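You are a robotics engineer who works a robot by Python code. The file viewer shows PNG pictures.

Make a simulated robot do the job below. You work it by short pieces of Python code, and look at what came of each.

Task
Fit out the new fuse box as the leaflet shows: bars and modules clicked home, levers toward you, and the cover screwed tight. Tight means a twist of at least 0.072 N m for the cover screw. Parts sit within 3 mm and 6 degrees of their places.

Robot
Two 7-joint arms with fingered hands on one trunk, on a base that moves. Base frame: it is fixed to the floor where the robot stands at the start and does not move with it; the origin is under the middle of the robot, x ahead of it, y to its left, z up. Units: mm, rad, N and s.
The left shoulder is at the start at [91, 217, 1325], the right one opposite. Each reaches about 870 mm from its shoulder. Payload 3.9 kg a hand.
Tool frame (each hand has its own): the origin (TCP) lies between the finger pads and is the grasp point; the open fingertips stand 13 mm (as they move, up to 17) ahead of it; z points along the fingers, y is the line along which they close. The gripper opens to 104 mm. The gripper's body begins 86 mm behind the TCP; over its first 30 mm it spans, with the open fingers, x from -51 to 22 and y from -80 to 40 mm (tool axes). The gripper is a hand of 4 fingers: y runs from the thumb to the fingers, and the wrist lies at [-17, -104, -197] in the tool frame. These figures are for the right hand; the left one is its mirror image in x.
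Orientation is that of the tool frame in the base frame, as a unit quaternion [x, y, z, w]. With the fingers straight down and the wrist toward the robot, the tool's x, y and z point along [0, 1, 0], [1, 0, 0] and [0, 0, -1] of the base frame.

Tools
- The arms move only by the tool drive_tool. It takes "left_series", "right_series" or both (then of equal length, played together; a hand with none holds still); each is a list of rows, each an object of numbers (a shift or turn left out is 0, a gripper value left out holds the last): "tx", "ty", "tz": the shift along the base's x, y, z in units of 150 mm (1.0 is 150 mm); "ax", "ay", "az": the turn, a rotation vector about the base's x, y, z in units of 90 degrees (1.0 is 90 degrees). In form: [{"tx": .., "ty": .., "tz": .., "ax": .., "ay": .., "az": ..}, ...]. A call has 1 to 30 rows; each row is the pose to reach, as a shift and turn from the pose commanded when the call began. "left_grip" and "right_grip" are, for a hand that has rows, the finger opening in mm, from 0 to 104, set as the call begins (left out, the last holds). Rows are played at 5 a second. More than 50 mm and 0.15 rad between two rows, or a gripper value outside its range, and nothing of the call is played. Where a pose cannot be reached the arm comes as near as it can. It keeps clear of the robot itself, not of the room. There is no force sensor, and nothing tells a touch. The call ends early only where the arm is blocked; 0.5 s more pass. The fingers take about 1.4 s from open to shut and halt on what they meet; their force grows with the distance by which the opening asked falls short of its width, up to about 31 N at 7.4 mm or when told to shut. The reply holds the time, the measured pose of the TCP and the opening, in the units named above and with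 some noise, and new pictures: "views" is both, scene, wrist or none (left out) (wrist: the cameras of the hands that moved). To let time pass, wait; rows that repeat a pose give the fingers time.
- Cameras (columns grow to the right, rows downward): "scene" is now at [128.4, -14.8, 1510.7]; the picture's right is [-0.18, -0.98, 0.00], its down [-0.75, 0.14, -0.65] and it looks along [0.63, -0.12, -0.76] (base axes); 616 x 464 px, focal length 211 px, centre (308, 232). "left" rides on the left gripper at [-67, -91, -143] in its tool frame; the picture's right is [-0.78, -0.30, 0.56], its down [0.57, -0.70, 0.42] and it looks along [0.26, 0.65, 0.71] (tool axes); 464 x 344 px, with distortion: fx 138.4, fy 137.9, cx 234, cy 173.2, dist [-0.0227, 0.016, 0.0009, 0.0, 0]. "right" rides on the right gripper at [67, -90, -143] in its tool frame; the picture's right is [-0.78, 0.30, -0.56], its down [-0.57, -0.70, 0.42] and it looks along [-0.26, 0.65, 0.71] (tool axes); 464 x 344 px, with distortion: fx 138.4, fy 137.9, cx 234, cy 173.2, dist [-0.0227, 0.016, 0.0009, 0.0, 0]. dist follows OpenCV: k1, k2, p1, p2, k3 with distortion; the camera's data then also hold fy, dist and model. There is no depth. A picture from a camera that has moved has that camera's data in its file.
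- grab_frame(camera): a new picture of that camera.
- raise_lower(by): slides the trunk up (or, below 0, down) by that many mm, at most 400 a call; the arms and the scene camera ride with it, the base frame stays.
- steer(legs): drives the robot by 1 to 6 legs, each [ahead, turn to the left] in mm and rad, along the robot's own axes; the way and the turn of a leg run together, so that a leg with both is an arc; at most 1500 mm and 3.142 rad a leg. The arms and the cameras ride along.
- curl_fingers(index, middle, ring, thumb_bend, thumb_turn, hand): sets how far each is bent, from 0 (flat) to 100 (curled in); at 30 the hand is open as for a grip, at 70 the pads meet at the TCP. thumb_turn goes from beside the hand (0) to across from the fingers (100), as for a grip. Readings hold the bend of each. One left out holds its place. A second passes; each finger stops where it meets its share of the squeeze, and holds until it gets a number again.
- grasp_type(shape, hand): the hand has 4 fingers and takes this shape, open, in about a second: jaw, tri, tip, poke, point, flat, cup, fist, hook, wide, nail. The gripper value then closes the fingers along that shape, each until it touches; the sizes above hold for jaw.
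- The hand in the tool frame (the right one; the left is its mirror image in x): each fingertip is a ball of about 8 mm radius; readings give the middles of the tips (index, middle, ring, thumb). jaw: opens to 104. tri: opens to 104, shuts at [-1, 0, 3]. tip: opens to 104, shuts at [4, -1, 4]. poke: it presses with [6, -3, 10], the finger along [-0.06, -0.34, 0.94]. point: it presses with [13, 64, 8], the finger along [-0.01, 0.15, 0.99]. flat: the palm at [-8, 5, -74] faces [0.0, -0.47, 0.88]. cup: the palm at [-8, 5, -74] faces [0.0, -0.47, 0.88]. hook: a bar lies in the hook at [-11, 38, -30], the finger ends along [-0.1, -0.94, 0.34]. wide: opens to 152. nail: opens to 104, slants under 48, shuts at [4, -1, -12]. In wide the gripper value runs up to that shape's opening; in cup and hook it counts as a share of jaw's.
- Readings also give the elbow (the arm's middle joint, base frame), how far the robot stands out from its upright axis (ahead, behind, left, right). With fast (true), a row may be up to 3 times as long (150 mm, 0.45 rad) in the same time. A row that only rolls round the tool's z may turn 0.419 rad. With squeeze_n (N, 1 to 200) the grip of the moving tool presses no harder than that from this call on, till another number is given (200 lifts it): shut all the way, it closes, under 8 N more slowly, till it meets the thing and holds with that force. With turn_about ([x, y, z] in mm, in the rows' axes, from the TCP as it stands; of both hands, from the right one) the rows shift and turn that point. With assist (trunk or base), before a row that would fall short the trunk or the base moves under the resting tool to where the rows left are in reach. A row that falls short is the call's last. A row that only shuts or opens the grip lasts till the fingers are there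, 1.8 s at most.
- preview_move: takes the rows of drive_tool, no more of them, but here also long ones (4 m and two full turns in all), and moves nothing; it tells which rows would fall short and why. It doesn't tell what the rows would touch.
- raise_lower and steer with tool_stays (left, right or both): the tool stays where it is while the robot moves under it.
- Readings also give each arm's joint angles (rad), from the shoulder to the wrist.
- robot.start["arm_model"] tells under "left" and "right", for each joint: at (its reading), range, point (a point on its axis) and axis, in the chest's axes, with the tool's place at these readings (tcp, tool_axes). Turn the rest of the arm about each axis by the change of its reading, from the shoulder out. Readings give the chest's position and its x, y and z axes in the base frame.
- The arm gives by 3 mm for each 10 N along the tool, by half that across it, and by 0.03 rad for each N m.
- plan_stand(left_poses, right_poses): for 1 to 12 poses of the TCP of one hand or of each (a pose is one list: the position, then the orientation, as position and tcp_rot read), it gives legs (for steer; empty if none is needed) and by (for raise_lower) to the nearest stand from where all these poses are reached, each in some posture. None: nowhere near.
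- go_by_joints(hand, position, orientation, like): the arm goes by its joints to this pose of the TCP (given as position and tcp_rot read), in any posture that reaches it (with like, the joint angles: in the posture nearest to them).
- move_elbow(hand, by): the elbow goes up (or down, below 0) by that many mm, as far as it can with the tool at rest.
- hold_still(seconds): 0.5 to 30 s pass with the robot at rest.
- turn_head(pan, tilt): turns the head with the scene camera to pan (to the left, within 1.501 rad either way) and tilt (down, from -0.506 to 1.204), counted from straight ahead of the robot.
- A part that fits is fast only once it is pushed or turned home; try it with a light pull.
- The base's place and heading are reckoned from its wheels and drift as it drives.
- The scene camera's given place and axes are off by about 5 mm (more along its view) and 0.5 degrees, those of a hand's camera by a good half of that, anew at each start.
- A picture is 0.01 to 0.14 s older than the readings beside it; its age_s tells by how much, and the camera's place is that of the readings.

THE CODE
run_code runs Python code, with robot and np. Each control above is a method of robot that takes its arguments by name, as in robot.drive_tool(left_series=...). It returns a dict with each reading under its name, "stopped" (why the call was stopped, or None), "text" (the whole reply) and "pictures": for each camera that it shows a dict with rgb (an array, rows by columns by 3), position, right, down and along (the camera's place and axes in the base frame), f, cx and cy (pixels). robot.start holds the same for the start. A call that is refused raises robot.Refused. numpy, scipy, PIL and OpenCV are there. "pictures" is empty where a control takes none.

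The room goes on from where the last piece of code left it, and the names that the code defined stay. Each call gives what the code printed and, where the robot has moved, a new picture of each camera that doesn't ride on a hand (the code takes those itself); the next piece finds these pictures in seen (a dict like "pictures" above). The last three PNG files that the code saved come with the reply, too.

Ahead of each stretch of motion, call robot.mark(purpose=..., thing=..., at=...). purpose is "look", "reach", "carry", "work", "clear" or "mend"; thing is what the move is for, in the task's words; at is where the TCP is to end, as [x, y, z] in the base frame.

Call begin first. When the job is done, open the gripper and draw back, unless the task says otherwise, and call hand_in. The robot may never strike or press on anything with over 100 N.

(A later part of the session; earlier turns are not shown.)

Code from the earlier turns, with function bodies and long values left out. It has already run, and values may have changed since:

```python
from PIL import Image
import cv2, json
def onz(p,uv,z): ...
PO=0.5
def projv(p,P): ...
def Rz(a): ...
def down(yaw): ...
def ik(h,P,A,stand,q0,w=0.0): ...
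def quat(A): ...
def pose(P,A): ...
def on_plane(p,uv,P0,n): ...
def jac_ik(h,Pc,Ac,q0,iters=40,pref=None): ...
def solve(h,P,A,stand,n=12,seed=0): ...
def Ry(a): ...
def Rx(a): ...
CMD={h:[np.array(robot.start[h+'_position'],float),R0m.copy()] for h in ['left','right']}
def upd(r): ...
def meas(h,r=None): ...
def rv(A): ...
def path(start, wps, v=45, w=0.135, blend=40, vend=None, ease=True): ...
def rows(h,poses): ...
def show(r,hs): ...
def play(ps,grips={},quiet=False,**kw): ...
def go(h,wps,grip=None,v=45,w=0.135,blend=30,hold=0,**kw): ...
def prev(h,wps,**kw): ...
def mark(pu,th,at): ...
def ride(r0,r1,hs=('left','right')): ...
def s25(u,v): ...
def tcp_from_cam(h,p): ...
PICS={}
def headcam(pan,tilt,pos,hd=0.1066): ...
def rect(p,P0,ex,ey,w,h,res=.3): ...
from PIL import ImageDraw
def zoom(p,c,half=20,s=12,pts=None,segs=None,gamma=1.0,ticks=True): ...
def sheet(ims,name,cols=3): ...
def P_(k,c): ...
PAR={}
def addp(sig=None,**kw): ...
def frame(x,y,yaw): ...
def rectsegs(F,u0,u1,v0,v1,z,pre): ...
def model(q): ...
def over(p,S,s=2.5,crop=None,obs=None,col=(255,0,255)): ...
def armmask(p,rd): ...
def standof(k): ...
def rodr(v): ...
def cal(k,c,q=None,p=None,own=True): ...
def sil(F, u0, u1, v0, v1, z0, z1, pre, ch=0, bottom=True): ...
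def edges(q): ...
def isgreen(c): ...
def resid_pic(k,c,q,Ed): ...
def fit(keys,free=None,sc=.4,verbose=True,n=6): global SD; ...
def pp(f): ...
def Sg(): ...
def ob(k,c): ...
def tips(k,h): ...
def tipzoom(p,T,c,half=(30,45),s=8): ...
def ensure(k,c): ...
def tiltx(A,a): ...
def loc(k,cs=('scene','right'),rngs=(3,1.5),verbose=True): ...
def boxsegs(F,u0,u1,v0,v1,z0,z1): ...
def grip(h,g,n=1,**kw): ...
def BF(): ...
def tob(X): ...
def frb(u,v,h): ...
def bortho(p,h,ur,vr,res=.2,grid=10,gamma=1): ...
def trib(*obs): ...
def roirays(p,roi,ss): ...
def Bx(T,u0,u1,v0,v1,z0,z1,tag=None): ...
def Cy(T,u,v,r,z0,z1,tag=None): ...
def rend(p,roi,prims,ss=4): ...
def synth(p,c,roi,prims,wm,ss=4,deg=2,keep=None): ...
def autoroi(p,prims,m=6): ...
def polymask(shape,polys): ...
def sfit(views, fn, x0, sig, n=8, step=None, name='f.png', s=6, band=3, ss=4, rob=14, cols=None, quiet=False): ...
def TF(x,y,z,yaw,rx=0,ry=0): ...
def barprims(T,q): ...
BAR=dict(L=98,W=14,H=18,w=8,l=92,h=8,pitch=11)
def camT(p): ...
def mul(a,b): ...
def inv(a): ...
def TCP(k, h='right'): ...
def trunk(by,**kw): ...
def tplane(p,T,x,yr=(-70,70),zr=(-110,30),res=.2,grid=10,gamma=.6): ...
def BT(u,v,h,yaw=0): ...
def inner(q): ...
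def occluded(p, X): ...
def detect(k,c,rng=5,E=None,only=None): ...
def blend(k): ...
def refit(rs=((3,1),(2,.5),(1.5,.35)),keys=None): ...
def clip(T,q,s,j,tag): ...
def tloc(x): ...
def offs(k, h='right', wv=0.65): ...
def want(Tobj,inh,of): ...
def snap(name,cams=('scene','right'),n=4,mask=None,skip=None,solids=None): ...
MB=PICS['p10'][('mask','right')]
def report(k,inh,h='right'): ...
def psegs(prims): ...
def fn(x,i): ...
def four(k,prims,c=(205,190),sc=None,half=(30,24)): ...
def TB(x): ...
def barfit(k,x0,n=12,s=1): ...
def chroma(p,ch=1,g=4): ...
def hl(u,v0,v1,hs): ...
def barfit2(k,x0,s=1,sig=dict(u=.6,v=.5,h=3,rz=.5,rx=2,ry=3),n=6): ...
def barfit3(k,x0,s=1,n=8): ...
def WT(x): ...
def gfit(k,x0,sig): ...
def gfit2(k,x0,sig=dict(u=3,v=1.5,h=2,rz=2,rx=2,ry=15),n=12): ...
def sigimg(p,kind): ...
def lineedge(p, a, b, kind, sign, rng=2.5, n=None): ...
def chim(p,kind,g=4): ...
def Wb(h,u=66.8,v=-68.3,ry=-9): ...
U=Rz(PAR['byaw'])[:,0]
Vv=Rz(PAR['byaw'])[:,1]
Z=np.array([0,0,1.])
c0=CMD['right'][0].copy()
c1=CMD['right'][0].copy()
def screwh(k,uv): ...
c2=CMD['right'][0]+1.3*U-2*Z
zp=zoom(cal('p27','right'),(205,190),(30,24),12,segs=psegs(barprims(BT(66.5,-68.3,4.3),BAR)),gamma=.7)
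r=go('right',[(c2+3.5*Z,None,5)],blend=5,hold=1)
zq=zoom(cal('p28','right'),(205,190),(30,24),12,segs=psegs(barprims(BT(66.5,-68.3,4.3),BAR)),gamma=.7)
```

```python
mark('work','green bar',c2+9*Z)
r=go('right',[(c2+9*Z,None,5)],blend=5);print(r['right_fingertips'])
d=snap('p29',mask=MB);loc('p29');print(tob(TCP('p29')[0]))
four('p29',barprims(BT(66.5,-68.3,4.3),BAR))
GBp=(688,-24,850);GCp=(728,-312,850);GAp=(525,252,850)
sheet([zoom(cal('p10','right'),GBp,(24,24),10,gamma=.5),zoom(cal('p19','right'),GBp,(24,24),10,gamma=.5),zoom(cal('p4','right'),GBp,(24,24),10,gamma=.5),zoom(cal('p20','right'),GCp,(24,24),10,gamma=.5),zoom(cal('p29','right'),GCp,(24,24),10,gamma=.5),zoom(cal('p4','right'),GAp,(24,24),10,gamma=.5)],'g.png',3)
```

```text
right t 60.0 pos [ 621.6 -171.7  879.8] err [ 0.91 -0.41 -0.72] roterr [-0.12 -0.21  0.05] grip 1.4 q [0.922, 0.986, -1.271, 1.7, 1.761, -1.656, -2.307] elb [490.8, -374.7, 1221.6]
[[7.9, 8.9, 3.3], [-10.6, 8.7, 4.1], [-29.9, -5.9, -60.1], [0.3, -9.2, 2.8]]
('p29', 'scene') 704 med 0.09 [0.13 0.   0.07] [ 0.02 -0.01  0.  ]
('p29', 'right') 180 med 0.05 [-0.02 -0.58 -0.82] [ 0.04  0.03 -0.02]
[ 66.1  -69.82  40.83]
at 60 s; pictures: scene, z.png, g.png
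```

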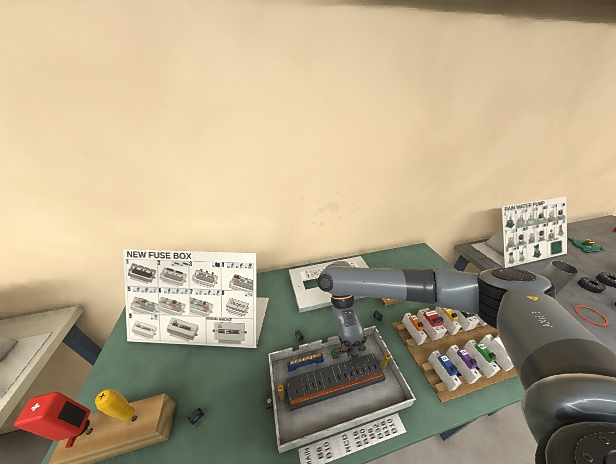

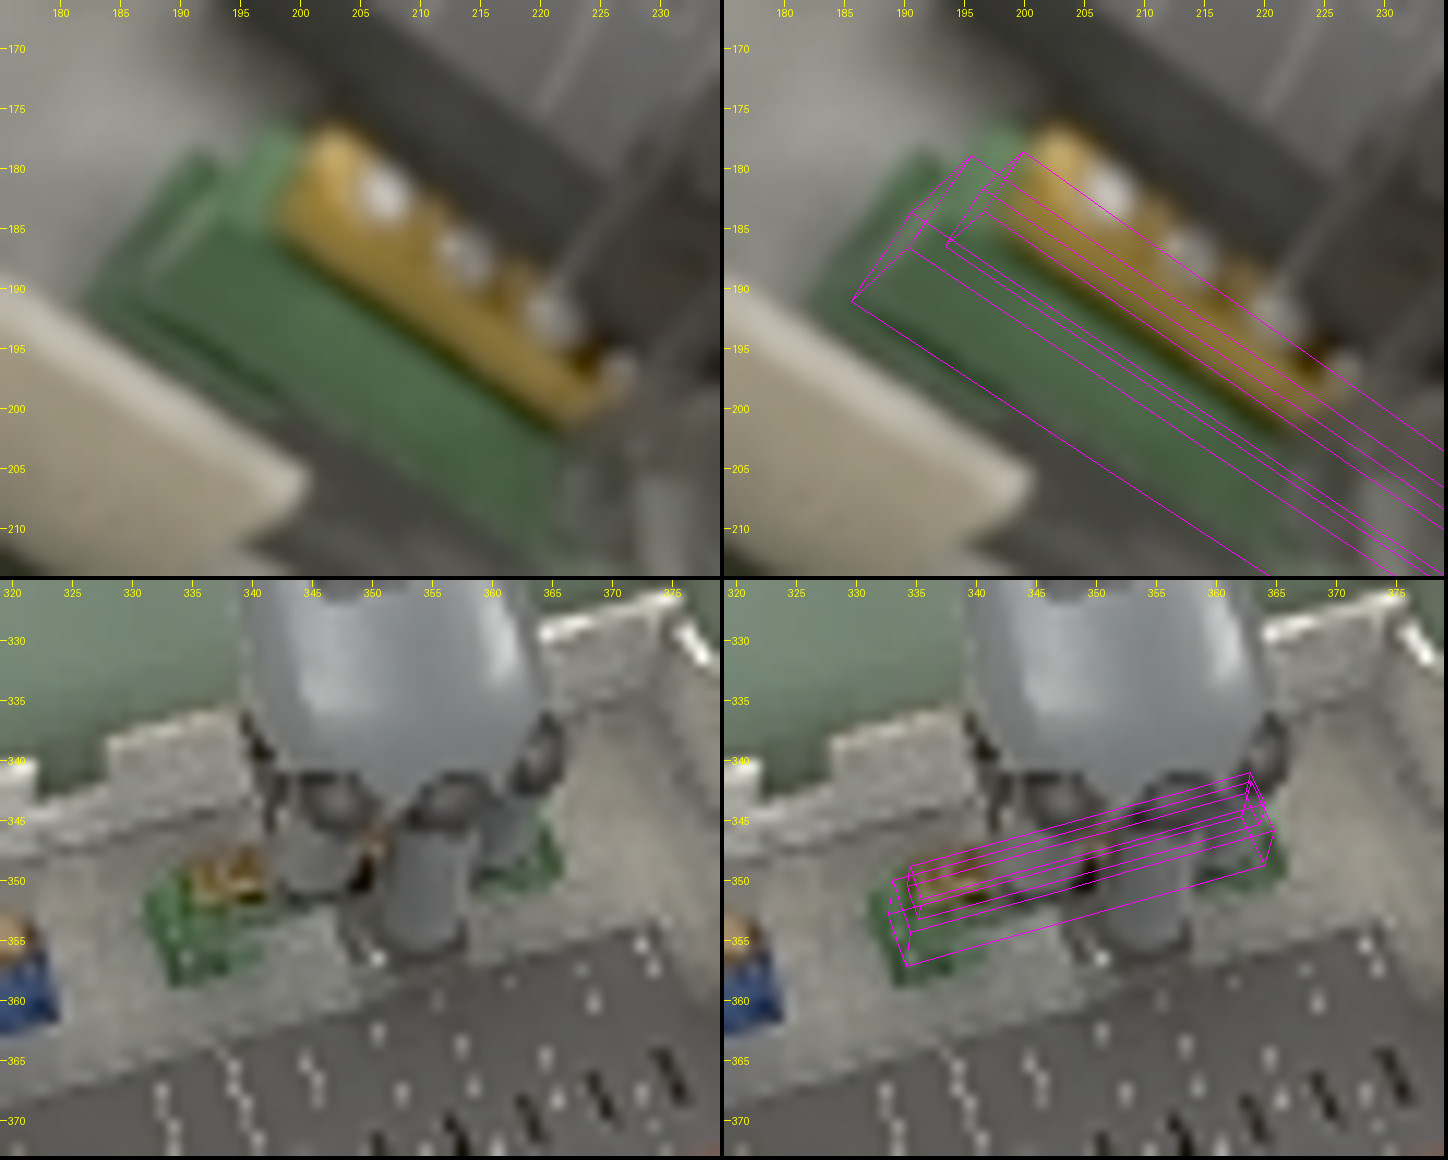

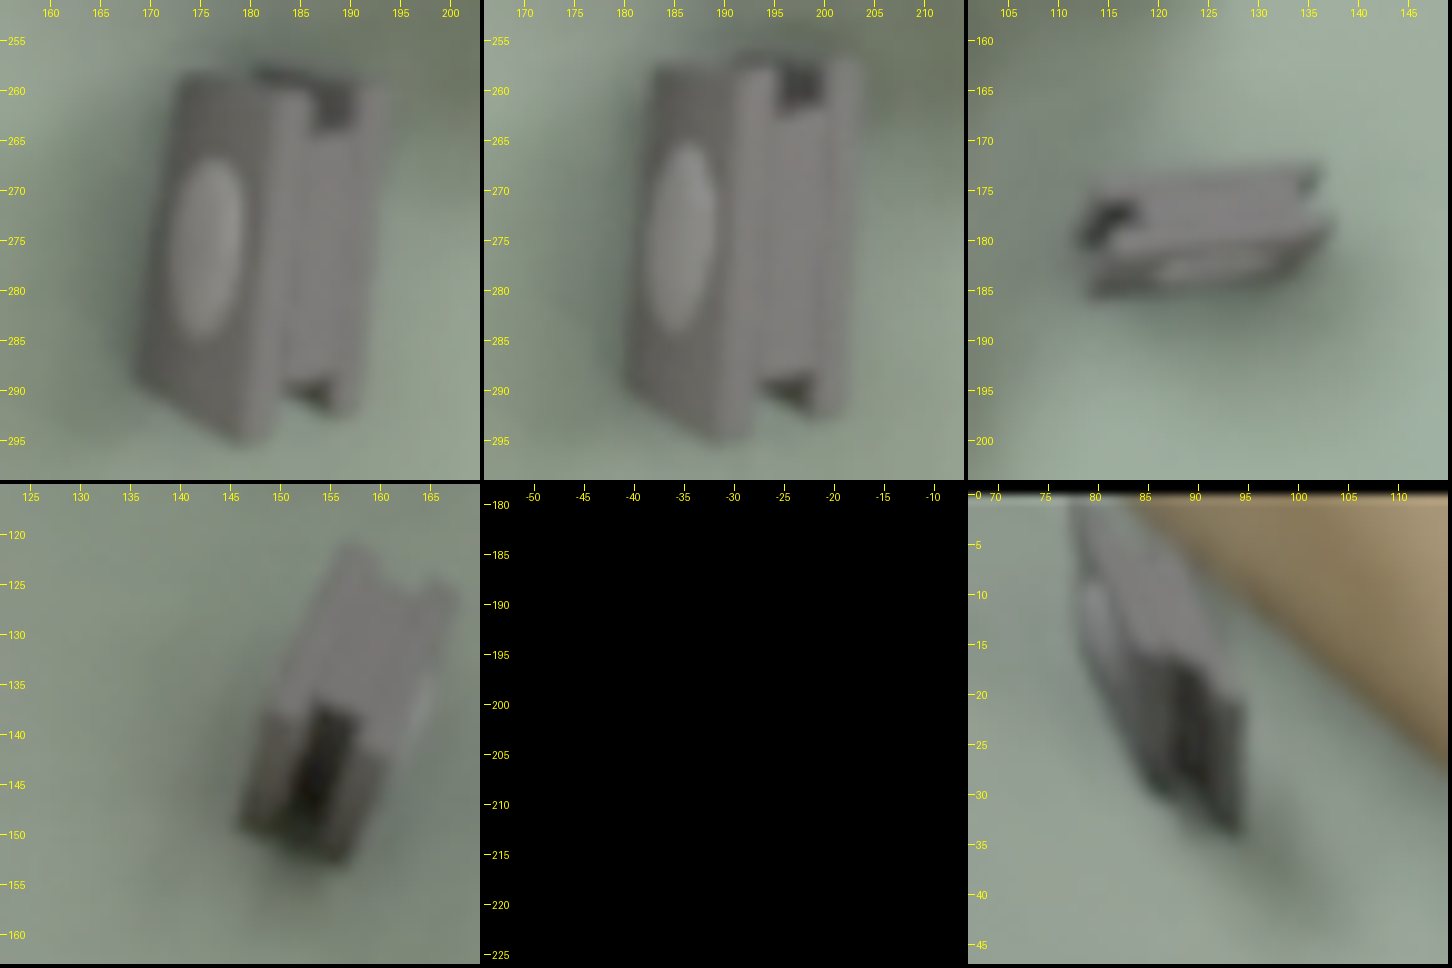

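```python
for k in['p27','p28','p29']:
    p=PICS[k]['right']
    print(k,'brass/green',lineedge(p,(201,186.5),(219,199.5),'gr',1),'bottom',lineedge(p,(204,200),(215,207.5),'green',-1),'end',lineedge(p,(198.5,182),(202,177),'gr',-1,n=6))
for k in ['p28','p29']:
    p=cal(k,'right');a,b,_=lineedge(p,(204,200),(215,207.5),'green',-1);c,d_,_=lineedge(p,(201,186.5),(219,199.5),'gr',1)
    for h in ([4.3] if k=='p28' else [8.5,9.5,10.5]): print(k,h,tob(onz(p,a,PAR['tz']+h)),tob(onz(p,b,PAR['tz']+h)),tob(onz(p,c,PAR['tz']+h+17.5)),tob(onz(p,d_,PAR['tz']+h+17.5)))
sheet([zoom(cal(k,'scene'),(338,352),(10,10),24,gamma=.7,segs=psegs(barprims(BT(66.5,-68.3,h),BAR))) for k,h in [('p28',4.3),('p29',9.8)]]+[zoom(chim(cal(k,'scene'),'yel',2),(338,352),(10,10),24,segs=psegs(barprims(BT(66.5,-68.3,h),BAR))) for k,h in [('p28',4.3),('p29',9.8)]],'z.png',2)
```

```text
p27 brass/green (array([201.35, 186.01]), array([219.43, 198.9 ]), 0.19) bottom (array([204.64, 199.07]), array([215.59, 206.64]), 0.16) end (array([198.57, 182.05]), array([201.83, 176.88]), 0.09)
p28 brass/green (array([200.45, 187.26]), array([218.84, 199.73]), 0.15) bottom (array([203.78, 200.33]), array([215.17, 207.25]), 0.16) end (array([198.13, 181.74]), array([201.88, 176.92]), 0.04)
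p29 brass/green (array([200.41, 187.32]), array([218.62, 200.03]), 0.18) bottom (array([202.98, 201.49]), array([214.27, 208.57]), 0.14) end (array([198.65, 182.1 ]), array([201.8 , 176.86]), 0.1)
p28 4.3 [ 73.1  -92.17   4.3 ] [ 72.31 -73.39   4.3 ] [  69.82 -108.22   21.8 ] [ 69.54 -79.61  21.8 ]
p29 8.5 [ 73.74 -91.59   8.5 ] [ 73.29 -72.76   8.5 ] [  68.36 -107.63   26.  ] [ 68.51 -78.7   26.  ]
p29 9.5 [ 74.22 -91.85   9.5 ] [ 73.77 -73.13   9.5 ] [  68.93 -107.8    27.  ] [ 69.08 -79.07  27.  ]
p29 10.5 [ 74.7 -92.1  10.5] [ 74.25 -73.49  10.5 ] [  69.5  -107.98   28.  ] [ 69.65 -79.44  28.  ]
at 60 s; pictures: z.png
```

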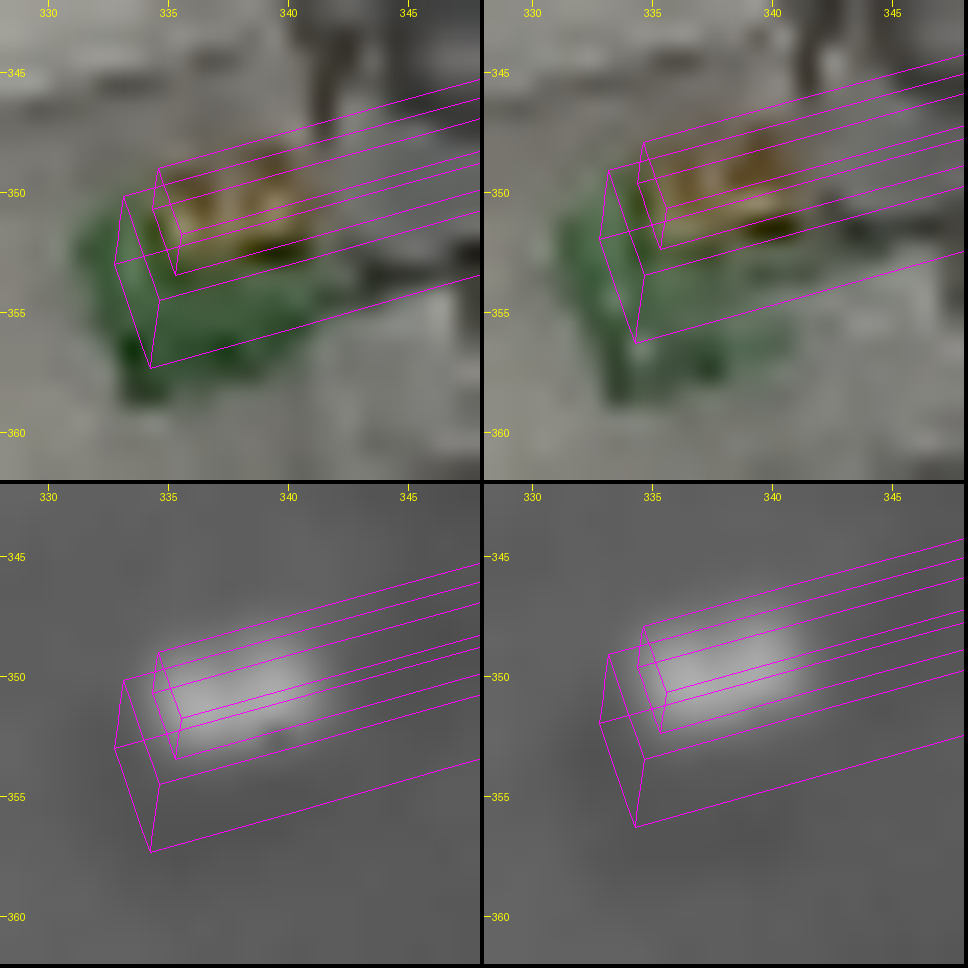

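```python
mark('work','green bar',CMD['right'][0]+5*Z)
c3=CMD['right'][0].copy()
r=go('right',[(c3+5*Z-1*U,None,5)],blend=5);print(r['right_fingertips'])
d=snap('p30',mask=MB);loc('p30');print(tob(TCP('p30')[0]))
p=cal('p30','right');a,b,_=lineedge(p,(203,201.5),(214.3,208.6),'green',-1);c,d_,_=lineedge(p,(201,187),(219,200),'gr',1);print(a,b,c,d_)
h=tob(TCP('p30')[0])[2]-31;print(h,tob(onz(p,a,PAR['tz']+h)),tob(onz(p,b,PAR['tz']+h)),tob(onz(p,c,PAR['tz']+h+17.5)),tob(onz(p,d_,PAR['tz']+h+17.5)))
four('p30',barprims(BT(66.5,-68.3,h),BAR))
```

```text
right t 60.9 pos [ 620.6 -171.4  885.1] err [ 0.9   0.   -0.42] roterr [-0.12 -0.21  0.05] grip 1.4 q [0.923, 0.998, -1.265, 1.717, 1.768, -1.662, -2.299] elb [490.5, -375.3, 1223.8]
[[7.9, 8.9, 3.3], [-10.6, 8.7, 4.1], [-29.6, -5.4, -61.0], [-0.3, -8.7, 1.7]]
('p30', 'scene') 720 med 0.09 [-0.05 -0.04  0.13] [ 0.01 -0.    0.  ]
('p30', 'right') 193 med 0.06 [-0.46 -0.75 -0.54] [ 0.06 -0.01 -0.01]
[ 65.4  -70.22  45.55]
[203.22 201.15] [214.25 208.68] [201.06 186.92] [218.97 200.04]
14.550660559716327 [ 73.1  -92.28  14.55] [ 73.4  -73.62  14.55] [  67.43 -107.84   32.05] [ 68.3  -79.15  32.05]
at 61 s; pictures: scene, z.png
```

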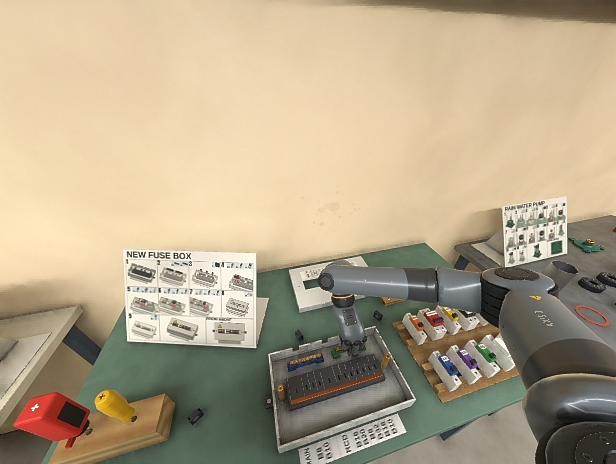

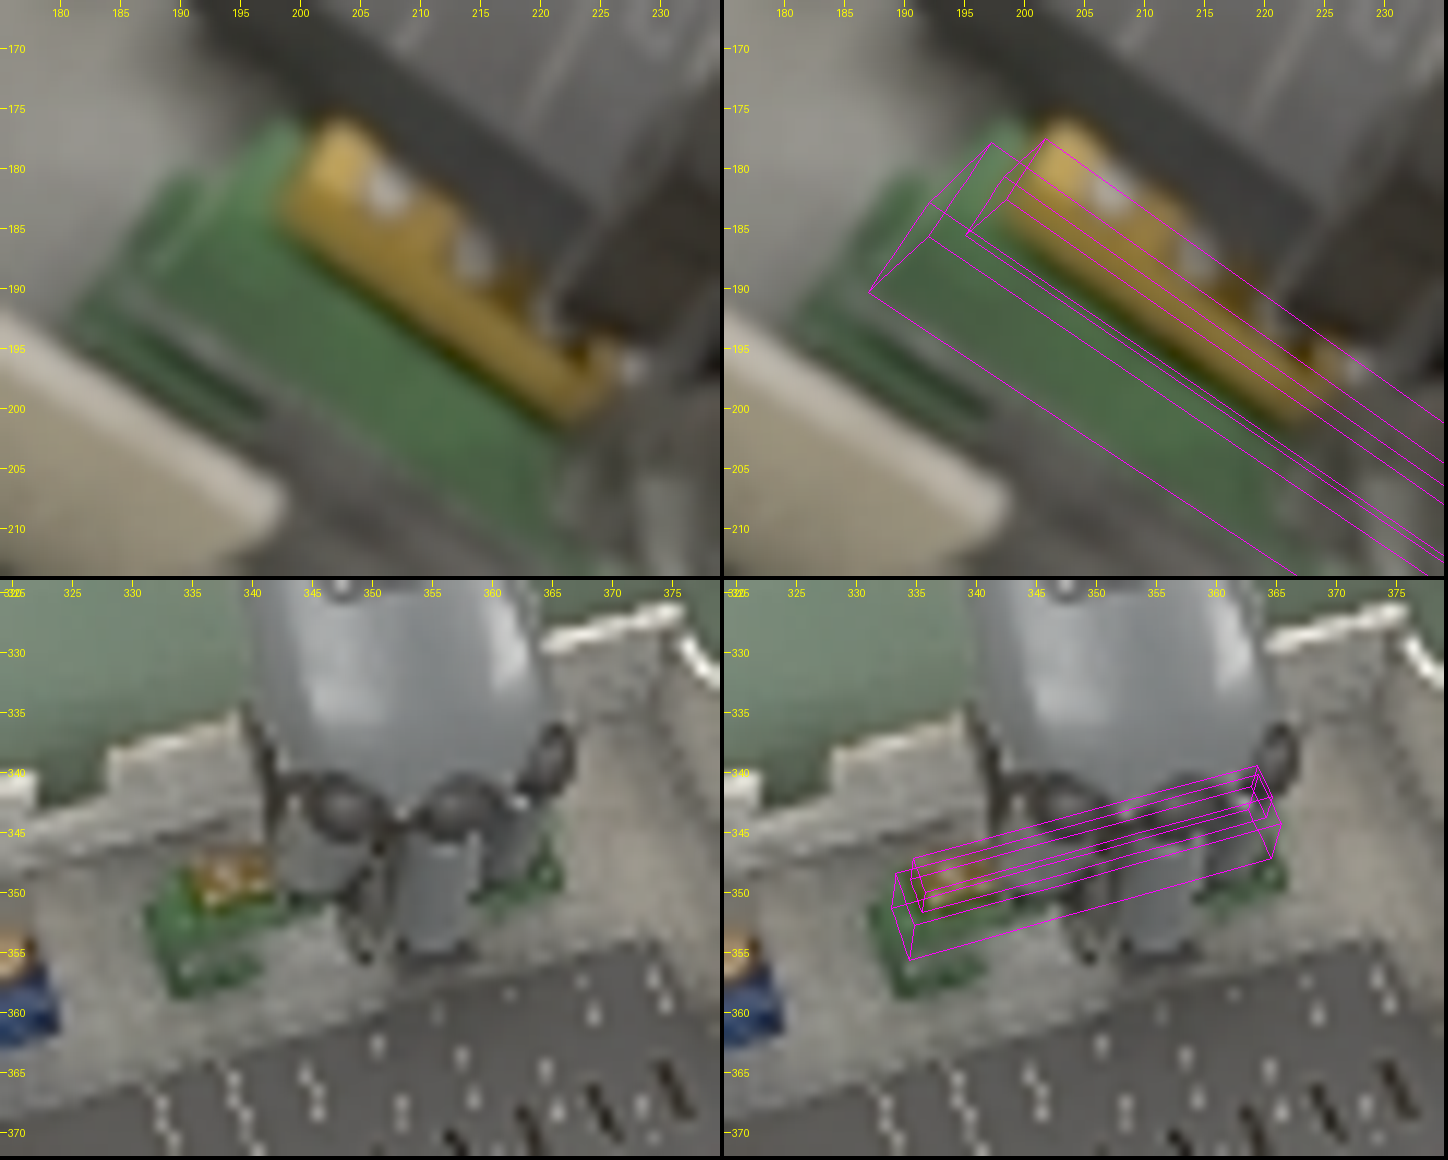

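```python
INB=mul(inv(TCP('p30')),TB(dict(u=67.7,v=-68.3,h=14.6,rz=-2.6,rx=0,ry=-7)));of=offs('p30');print(of[0])
mark('work','green bar',Wb(4.3,ry=-7)[0])
r=go('right',[Wb(13,u=66.7,ry=-7)+(4,),Wb(5.5,u=66.9,ry=-7)+(4,)],blend=10,w=.04);print(r['right_fingertips'])
d=snap('p31',mask=MB);loc('p31');report('p31',INB)
zp=zoom(cal('p31','right'),(205,190),(30,24),12,segs=psegs(barprims(BT(66.5,-68.3,4.3),BAR)),gamma=.7)
sheet([zp,zoom(cal('p31','scene'),frb(66,-60,15),(30,24),12,segs=psegs(barprims(BT(66.5,-68.3,4.3),BAR)),gamma=.7)],'z.png',2)
```

```text
[ 0.47 -0.4  -0.18]
right t 62.1 pos [ 617.9 -172.   878.6] err [-0.87 -0.2   2.06] roterr [-0.12 -0.28  0.05] grip 0.8 q [0.92, 0.981, -1.279, 1.707, 1.74, -1.667, -2.334] elb [491.0, -371.3, 1219.6]
[[7.9, 8.9, 3.3], [-10.6, 8.7, 4.1], [-30.7, -3.7, -64.2], [-0.1, -7.3, 2.1]]
('p31', 'scene') 707 med 0.10 [ 0.03 -0.03  0.1 ] [ 0.02 -0.    0.01]
('p31', 'right') 198 med 0.08 [-0.52 -0.08 -1.18] [ 0.06 -0.    0.03]
cam obj in box [ 66.68 -68.12   7.61] [-0.03 -7.03 -0.02]
read obj in box [ 65.65 -67.97   7.74] [-0.04 -7.13 -0.  ]
at 62 s; pictures: scene, z.png
```

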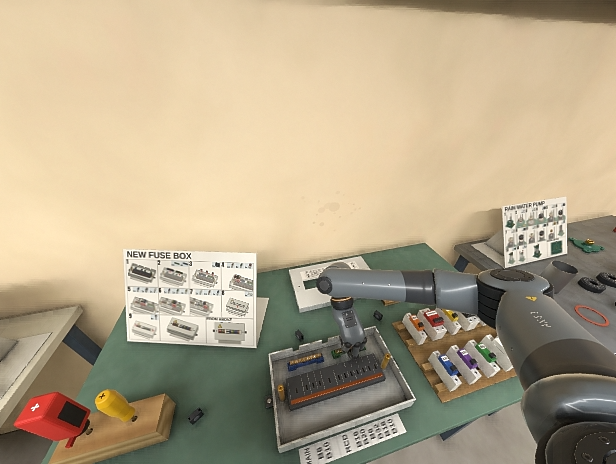

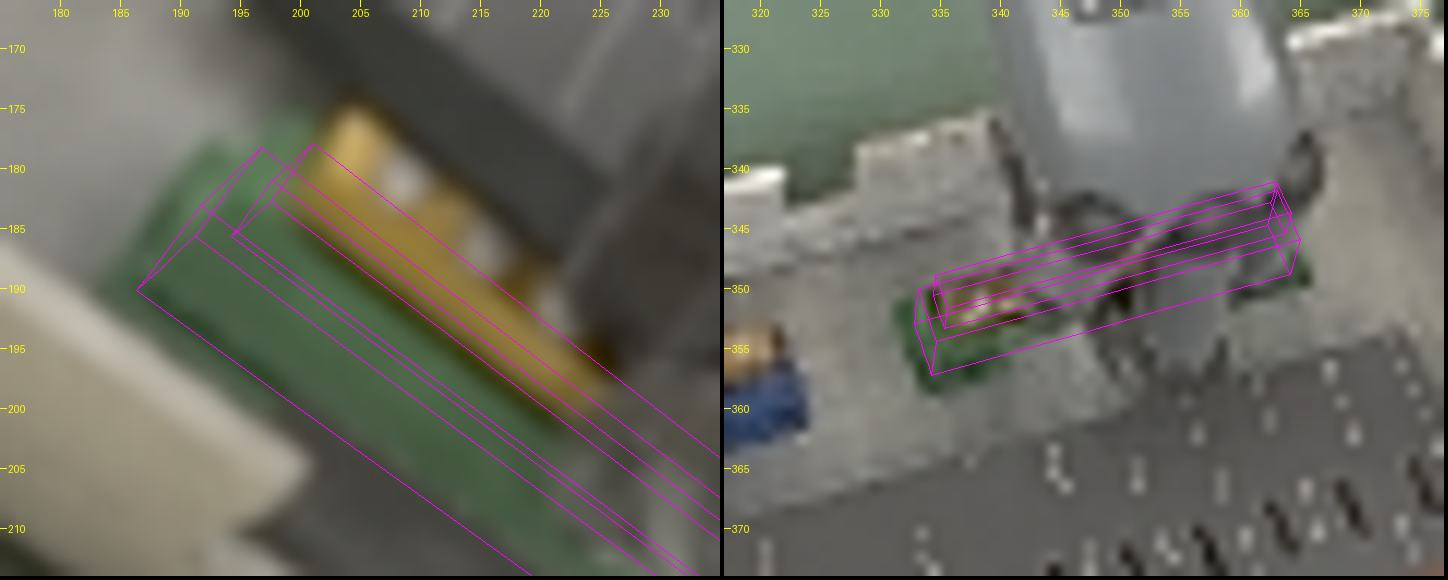

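```python
A2=down(PAR['byaw']+180+.5)@Ry(-2)
r=go('right',[(CMD['right'][0]+2*Z,None,4)],blend=4)
r=go('right',[(frb(65.6,-70,35.5),A2,3)],grip=14,blend=4,hold=1);print(r['right_fingertips'])
d=snap('p32',mask=MB);loc('p32');print(tob(TCP('p32')[0]))
def barh(k):
    p=cal(k,'right');c,d_,e=lineedge(p,(201,186.8),(218,199),'gr',1)
    return [tob(on_plane(p,x,frb(69.7,0,0),U))[2].round(1) for x in(c,d_)],e
for k in['p26','p27','p28','p32']:print(k,barh(k))
zp=zoom(cal('p32','right'),(205,190),(30,24),12,segs=psegs(barprims(BT(66.5,-68.3,4.3),BAR)),gamma=.7)
c2=frb(66,-70,33.5)
r=go('right',[(c2,A2,3)],grip=0,squeeze_n=200,blend=4,hold=3);print(r['right_fingertips'])
r=go('right',[(c2-11*Z,None,3)],blend=5,hold=1);print(r['right_fingertips'])
d=snap('p33',mask=MB);loc('p33');print(tob(TCP('p33')[0]),barh('p33'))
sheet([zp,zoom(cal('p33','right'),(205,190),(30,24),12,segs=psegs(barprims(BT(66.5,-68.3,4.3),BAR)),gamma=.7)],'z.png',2)
```

```text
right t 62.5 pos [ 618.  -172.1  878.8] err [-0.77 -0.3   0.26] roterr [-0.05 -0.19  0.05] grip 0.9 q [0.92, 0.981, -1.279, 1.707, 1.742, -1.669, -2.332] elb [490.8, -373.5, 1218.8]
right t 63.5 pos [ 620.1 -172.8  875.8] err [-0.01 -1.02  0.39] roterr [-0.21 -0.13 -0.03] grip 14.1 q [0.911, 0.979, -1.271, 1.693, 1.751, -1.653, -2.307] elb [489.6, -372.0, 1218.7]
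[[8.0, 16.5, 3.8], [-11.7, 16.2, 4.4], [-30.6, -4.9, -60.9], [-1.2, -14.9, 2.8]]
('p32', 'scene') 710 med 0.09 [-0.03 -0.12  0.14] [ 0.01 -0.01  0.01]
('p32', 'right') 176 med 0.05 [-0.24  0.2  -0.64] [ 0.02 -0.01  0.03]
[ 65.81 -70.9   35.41]
p26 ([np.float64(22.4), np.float64(22.0)], 0.18)
p27 ([np.float64(22.6), np.float64(21.7)], 0.12)
p28 ([np.float64(21.7), np.float64(22.0)], 0.16)
p32 ([np.float64(28.8), np.float64(27.2)], 0.18)
right t 64.7 pos [ 620.8 -172.9  873. ] err [ 0.29 -1.16 -0.41] roterr [-0.21 -0.13 -0.03] grip 3.1 q [0.911, 0.976, -1.272, 1.686, 1.749, -1.653, -2.311] elb [493.7, -373.5, 1215.0]
[[8.1, 10.7, 3.9], [-11.6, 9.8, 3.4], [-30.2, -6.3, -56.1], [-0.2, -11.1, 3.2]]
right t 65.8 pos [ 621.3 -172.1  873. ] err [ 0.79 -0.36 10.59] roterr [-0.21 -0.13  0.05] grip 2.4 q [0.908, 0.969, -1.272, 1.674, 1.744, -1.653, -2.318] elb [491.0, -370.3, 1214.3]
[[7.0, 9.0, 3.6], [-11.0, 9.7, 3.6], [-29.1, -6.0, -59.0], [-0.2, -11.1, 3.2]]
('p33', 'scene') 704 med 0.10 [-0.05 -0.14  0.1 ] [ 0.01 -0.   -0.  ]
('p33', 'right') 183 med 0.07 [-0.49 -0.55 -0.29] [ 0.06 -0.01 -0.  ]
[ 65.63 -71.07  32.99] ([np.float64(22.9), np.float64(21.9)], 0.13)
at 66 s; pictures: scene, z.png
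```

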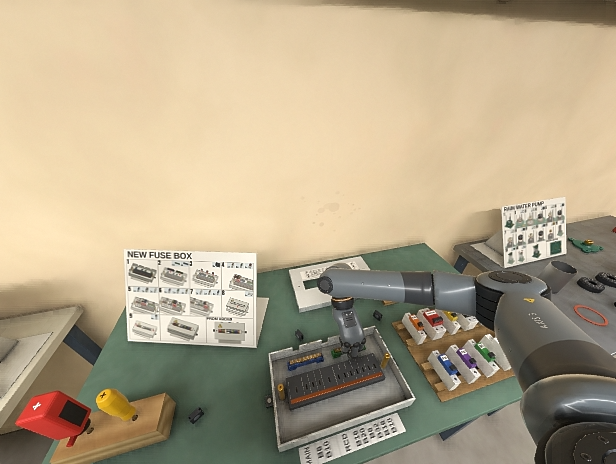

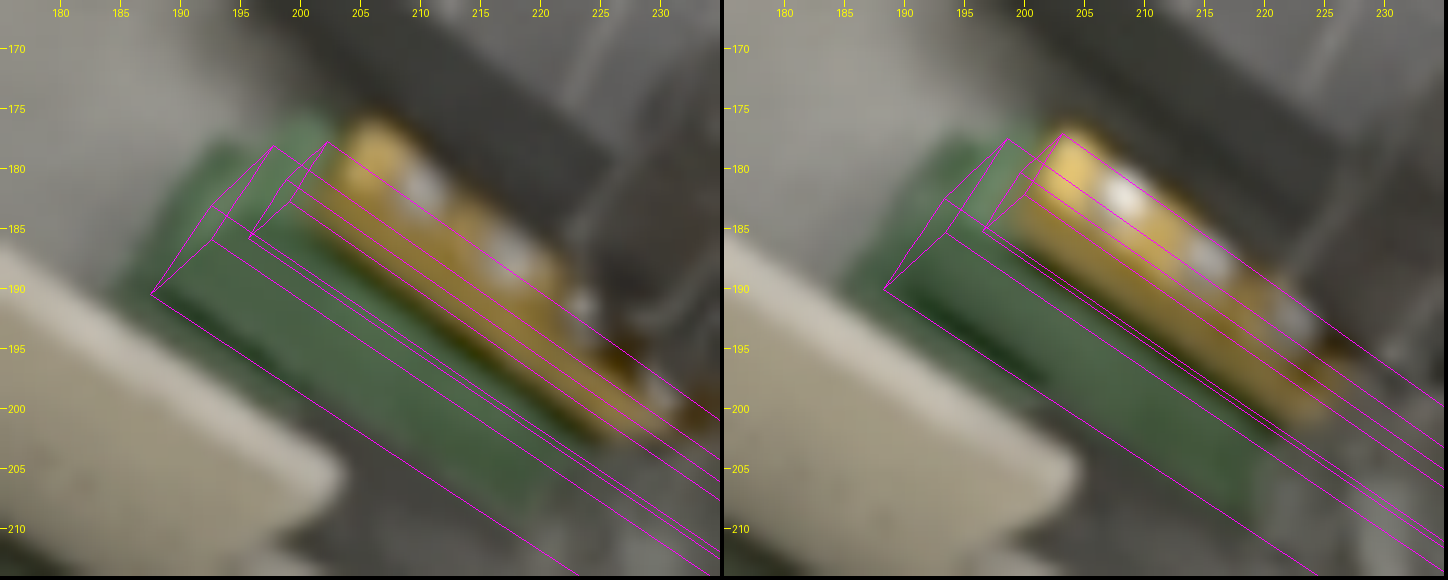

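```python
mark('work','green bar',c2+8*Z)
r=go('right',[(c2-.5*Z,None,4),(c2+8*Z,None,4)],grip=0,squeeze_n=3,blend=5);print(r['right_fingertips'])
d=snap('p34',mask=MB);loc('p34');print(tob(TCP('p34')[0]))
def barh(k):
    p=cal(k,'right');s=1 if tob(p['position'])[1]>-60 else -1
    a,b=projv(p,[frb(69.7,s*68.4-39,22.2),frb(69.7,s*68.4-14,22.2)]);c,d_,e=lineedge(p,a,b,'gr',1,rng=3.5)
    return [float(tob(on_plane(p,x,frb(69.7,0,0),U))[2].round(1)) for x in(c,d_)],e
for k in['p17','p18','p19','p26','p29','p32','p33','p34']:print(k,barh(k))
four('p34',barprims(BT(66.5,-68.3,4.3),BAR))
```

```text
right t 67.5 pos [ 620.6 -172.1  881.4] err [ 0.09 -0.36 -0.01] roterr [-0.21 -0.13 -0.11] grip 1.9 q [0.913, 0.988, -1.258, 1.707, 1.756, -1.665, -2.3] elb [489.8, -374.9, 1219.7]
[[6.8, 7.9, 3.6], [-11.0, 7.1, 2.8], [-29.6, -6.1, -60.1], [0.9, -6.3, 1.8]]
('p34', 'scene') 717 med 0.09 [ 0.02 -0.09  0.08] [ 0.01 -0.01  0.  ]
('p34', 'right') 173 med 0.07 [-0.59 -0.52 -0.81] [ 0.09 -0.01  0.02]
[ 65.97 -70.81  42.07]
p17 ([24.8, 24.6], 0.15)
p18 ([22.5, 22.4], 0.19)
p19 ([22.4, 22.0], 0.14)
p26 ([22.5, 21.9], 0.12)
p29 ([28.6, 28.0], 0.22)
p32 ([28.6, 27.4], 0.13)
p33 ([22.3, 22.0], 0.16)
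p34 ([22.2, 22.9], 0.15)
at 68 s; pictures: scene, z.png
```

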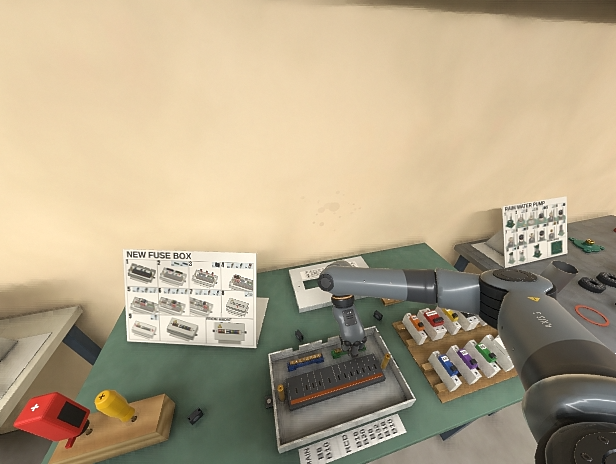

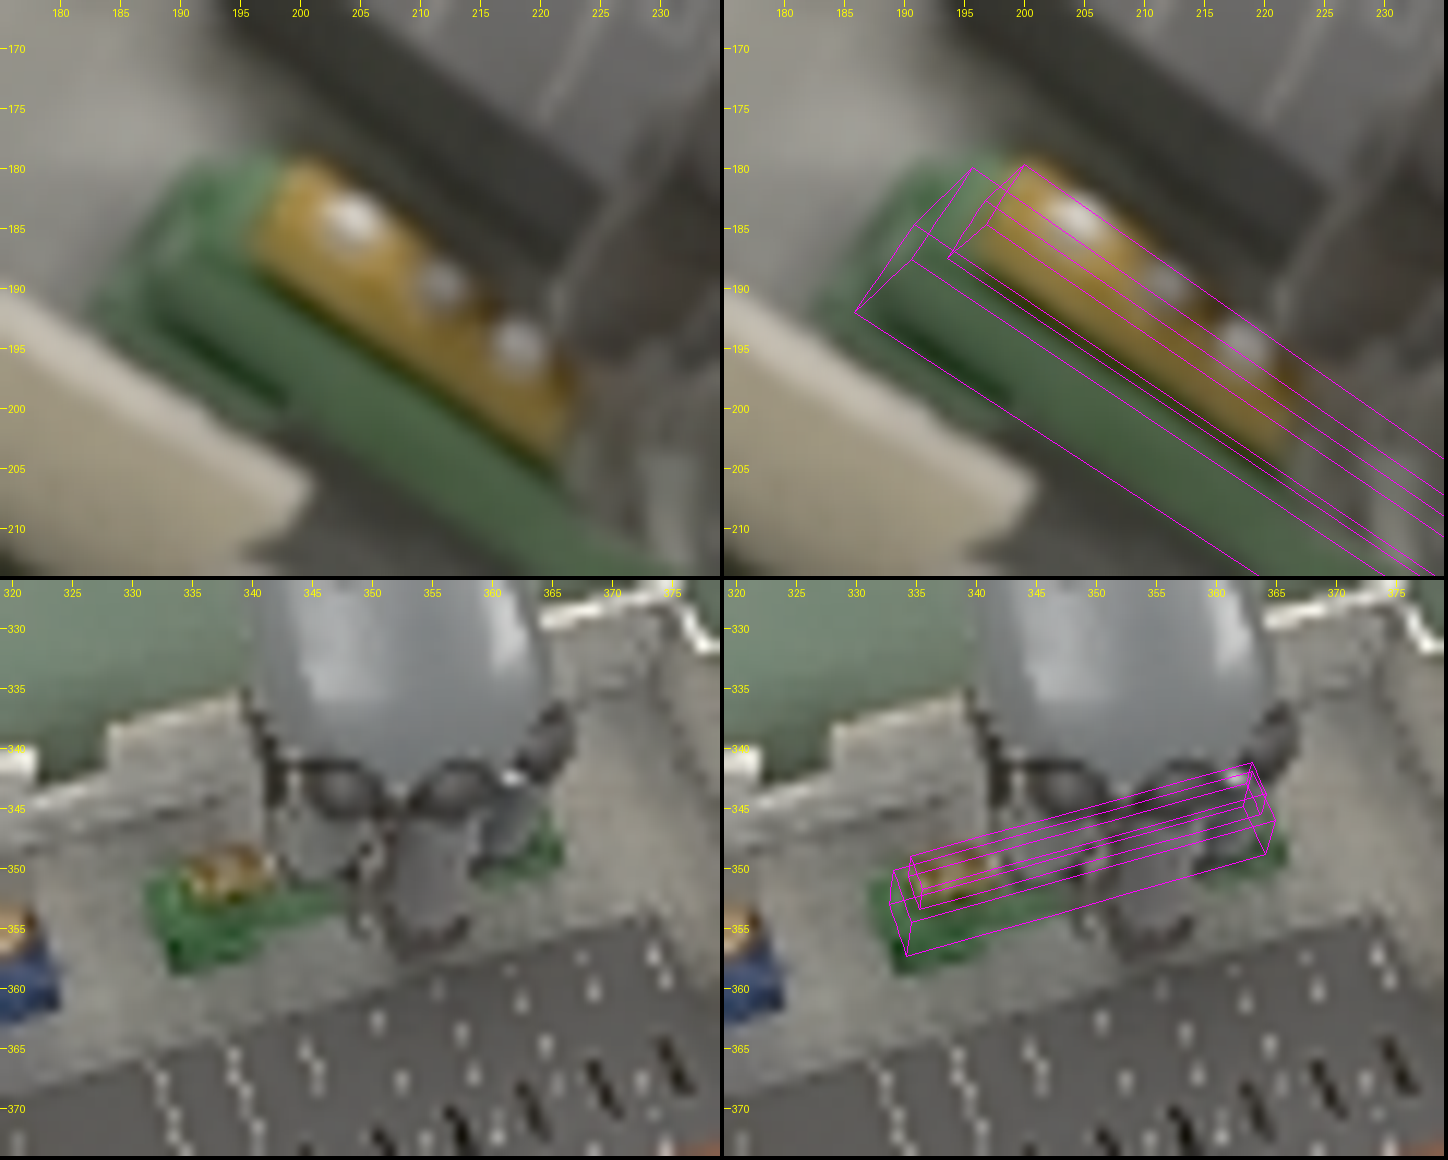

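```python
def grom(T,q):
    g=q['g']/2;t=q['t'];w=q['Wf']/2
    return [Bx(T,g,g+t,-w,w,0,q['Hf'],'f'),Bx(T,-g-t,-g,-w,w,0,q['Hf'],'f'),Bx(T,-g,g,-q['Wc']/2,q['Wc']/2,q['cb'],q['Hf']-.01,'c'),
            ('cyl',T[0]+T[1]@[0,0,q['dz']],T[1]@Ry(90),np.array([q['dr'],q['dr'],g+t+.3]),'d')]
# rough places from top corners
def topc(k,c,uvs,h=20): return np.array([onz(cal(k,c),x,PAR['tz']+h) for x in uvs])
print(trib(('p10','right',(181,296)),('p4','right',(137.5,178))),trib(('p10','right',(182.5,259.5)),('p4','right',(115.5,181))))
print(topc('p10','right',[(182.5,259.5),(194,259.5),(190.5,293),(178.5,296)]))
print(topc('p20','right',[(156,120.5),(168,125),(161.5,142),(148.5,138)]))
print(topc('p4','right',[(84,16),(94.5,20.5),(88,4)]))
sheet([zoom(cal('p6','scene'),GAp,(12,12),20,gamma=.5),zoom(cal('p3','right'),GAp,(16,16),15,gamma=.5),zoom(cal('p4','left'),GAp,(16,16),15,gamma=.5),zoom(cal('p19','right'),GAp,(16,16),15,gamma=.5),zoom(cal('p34','scene'),GCp,(12,12),20,gamma=.5),zoom(cal('p2','right'),GCp,(16,16),15,gamma=.5)],'g.png',3)
```

```text
(array([162.19,  71.09,  26.  ]), [0.4, 0.4]) (array([137.41,  60.35,  18.89]), [0.7, 0.7])
[[676.83 -35.43 859.91]
 [670.89 -23.21 859.91]
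 [695.65  -8.37 859.91]
 [701.75 -19.35 859.91]]
[[ 707.28 -322.36  859.91]
 [ 698.81 -311.97  859.91]
 [ 722.63 -296.42  859.91]
 [ 730.79 -306.48  859.91]]
[[520.95 241.42 859.91]
 [529.16 252.38 859.91]
 [509.96 280.13 859.91]]
at 68 s; pictures: g.png
```

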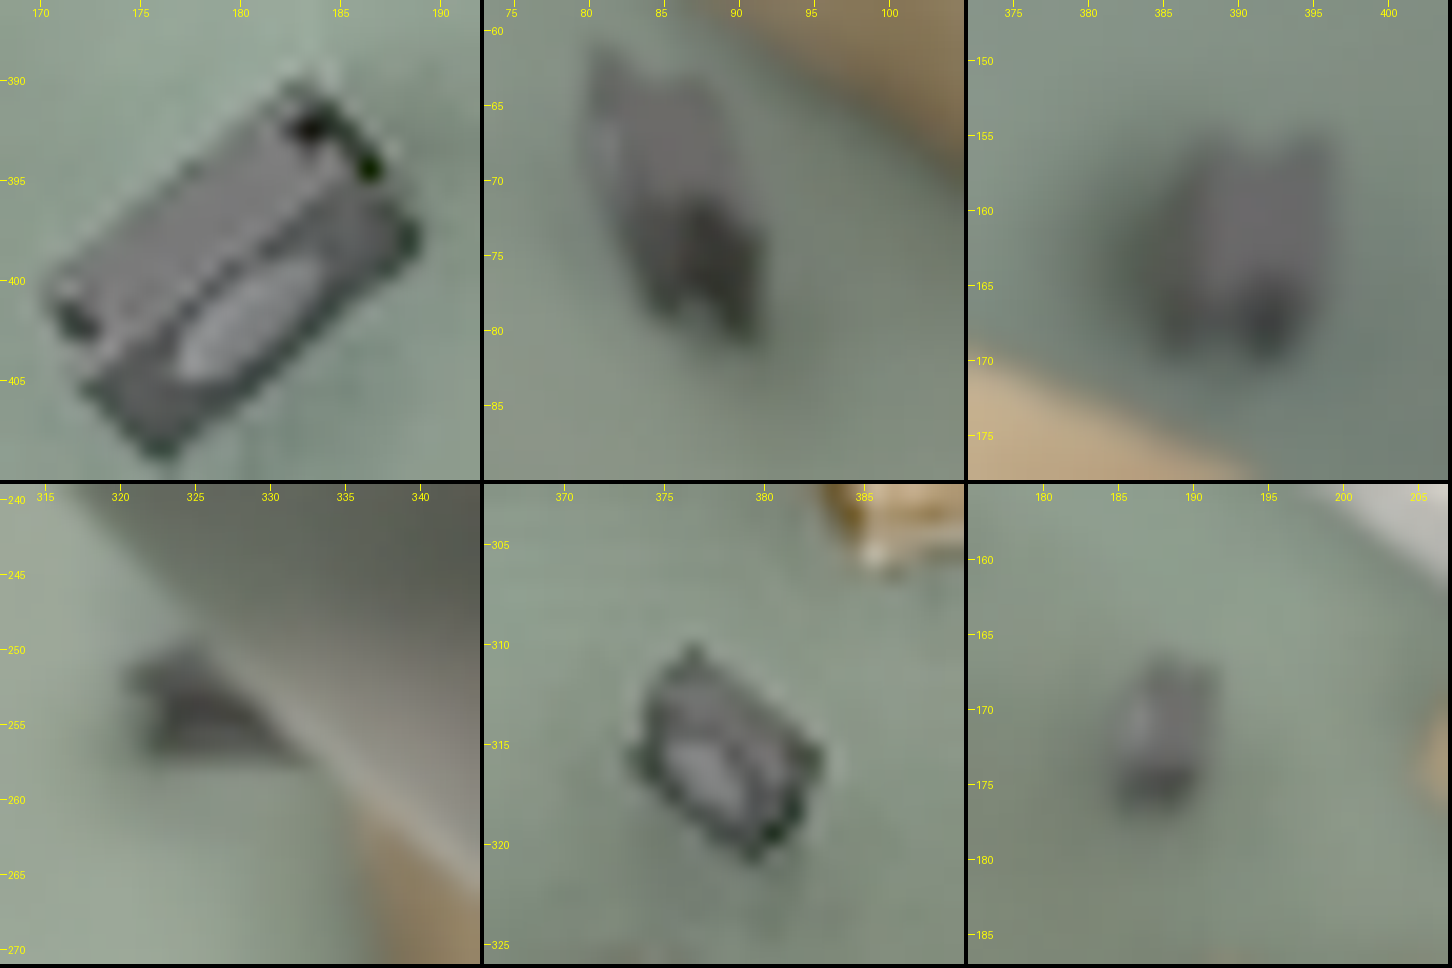

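```python
GR=dict(g=5,t=3.5,Wf=29,Hf=23,Wc=21,cb=0,dz=11.5,dr=7)
gv=[('B','p10','right'),('B','p19','right'),('B','p4','right'),('B','p3','right'),('C','p20','right'),('C','p2','right'),('C','p34','scene'),('A','p6','scene'),('A','p4','right'),('A','p3','right')]
x0=dict(GR,Bx=686.5,By=-23,Ba=122,Cx=715,Cy=-310,Ca=124,Ax=519,Ay=257,Aa=22)
def fn(x,i):
    n=gv[i][0];return grom(TF(x[n+'x'],x[n+'y'],PAR['tz'],x[n+'a']),x)
views=[(cal(k,c),c,[[(83,0),(110,22),(110,0)]] if (n,k)==('A','p4') else None) for n,k,c in gv]
sg_={k:4 for k in x0 if k[0] in 'ABC'};sg_.update(Aa=10,Ba=6,Ca=6)
XG=sfit(views,fn,x0,sg_,n=8,band=2,step=dict(Aa=2,Ba=2,Ca=2),name=None)
sg_.update(g=1,t=1,Wf=2,Hf=2,Wc=2,dz=2,dr=1)
XG=sfit(views,fn,XG,sg_,n=6,band=2,step=dict(Aa=2,Ba=2,Ca=2),name='f.png',cols=3)
im=Image.open('f.png');im.resize((im.width*2//3,im.height*2//3),Image.LANCZOS).save('f.png')
def wplane(p,u,vr,hr=(15,55),res=.12,grid=5):
    vs=np.arange(vr[1],vr[0],-res);hs=np.arange(hr[1],hr[0],-res);Hh,V=np.meshgrid(hs,vs,indexing='ij')
    P=np.stack(BF()(np.full(V.shape,u),V,PAR['tz']+Hh),-1).reshape(-1,3);uv=projv(p,P).reshape(V.shape+(2,)).astype(np.float32)
    im=Image.fromarray(cv2.remap(p['rgb'],uv[...,0]-PO,uv[...,1]-PO,cv2.INTER_CUBIC));dr=ImageDraw.Draw(im,'RGBA')
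    for h in np.arange(hr[0],hr[1],grid):y=(hr[1]-h)/res;dr.line([(0,y),(im.width,y)],fill=(255,255,0,70));dr.text((2,y-11),'%g'%h,fill=(255,0,255))
    for v in np.arange(np.ceil(vr[0]/grid)*grid,vr[1],grid):x=(vr[1]-v)/res;dr.line([(x,0),(x,im.height)],fill=(255,255,0,70));dr.text((x+2,1),'%g'%v,fill=(255,0,255))
    return im
sheet([wplane(cal('p10','right'),100,(-125,-65)),wplane(cal('p10','right'),100,(-30,30)),wplane(cal('p10','right'),100,(65,125)),wplane(cal('p16','right'),100,(-125,-65)),wplane(cal('p34','right'),100,(-30,30)),wplane(cal('p4','right'),100,(65,125)),wplane(cal('p6','scene'),97,(-125,-65)),wplane(cal('p6','scene'),97,(-30,30)),wplane(cal('p6','scene'),97,(65,125))],'n.png',3)
```

```text
Bx=686.33(0.09), By=-23.57(0.11), Ba=122.97(0.50), Cx=717.56(0.26), Cy=-307.20(0.24), Ca=122.30(1.05), Ax=520.19(0.23), Ay=254.49(0.28), Aa=28.00(1.14) rms [4.8, 4.7, 4.4, 2.9, 4.1, 2.9, 6.5, 11.5, 6.3, 5.0]
Bx=686.60(0.10), By=-24.51(0.15), Ba=121.79(0.50), Cx=718.71(0.26), Cy=-306.36(0.22), Ca=122.04(1.12), Ax=520.43(0.12), Ay=250.73(0.16), Aa=35.89(0.65), g=5.19(0.22), t=3.85(0.15), Wf=27.38(0.20), Hf=25.28(0.23), Wc=20.25(0.36), dz=14.64(0.29), dr=6.91(0.16) rms [4.1, 4.1, 3.9, 2.7, 3.6, 2.1, 5.2, 6.2, 5.6, 3.6]
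at 68 s; pictures: f.png, n.png
```

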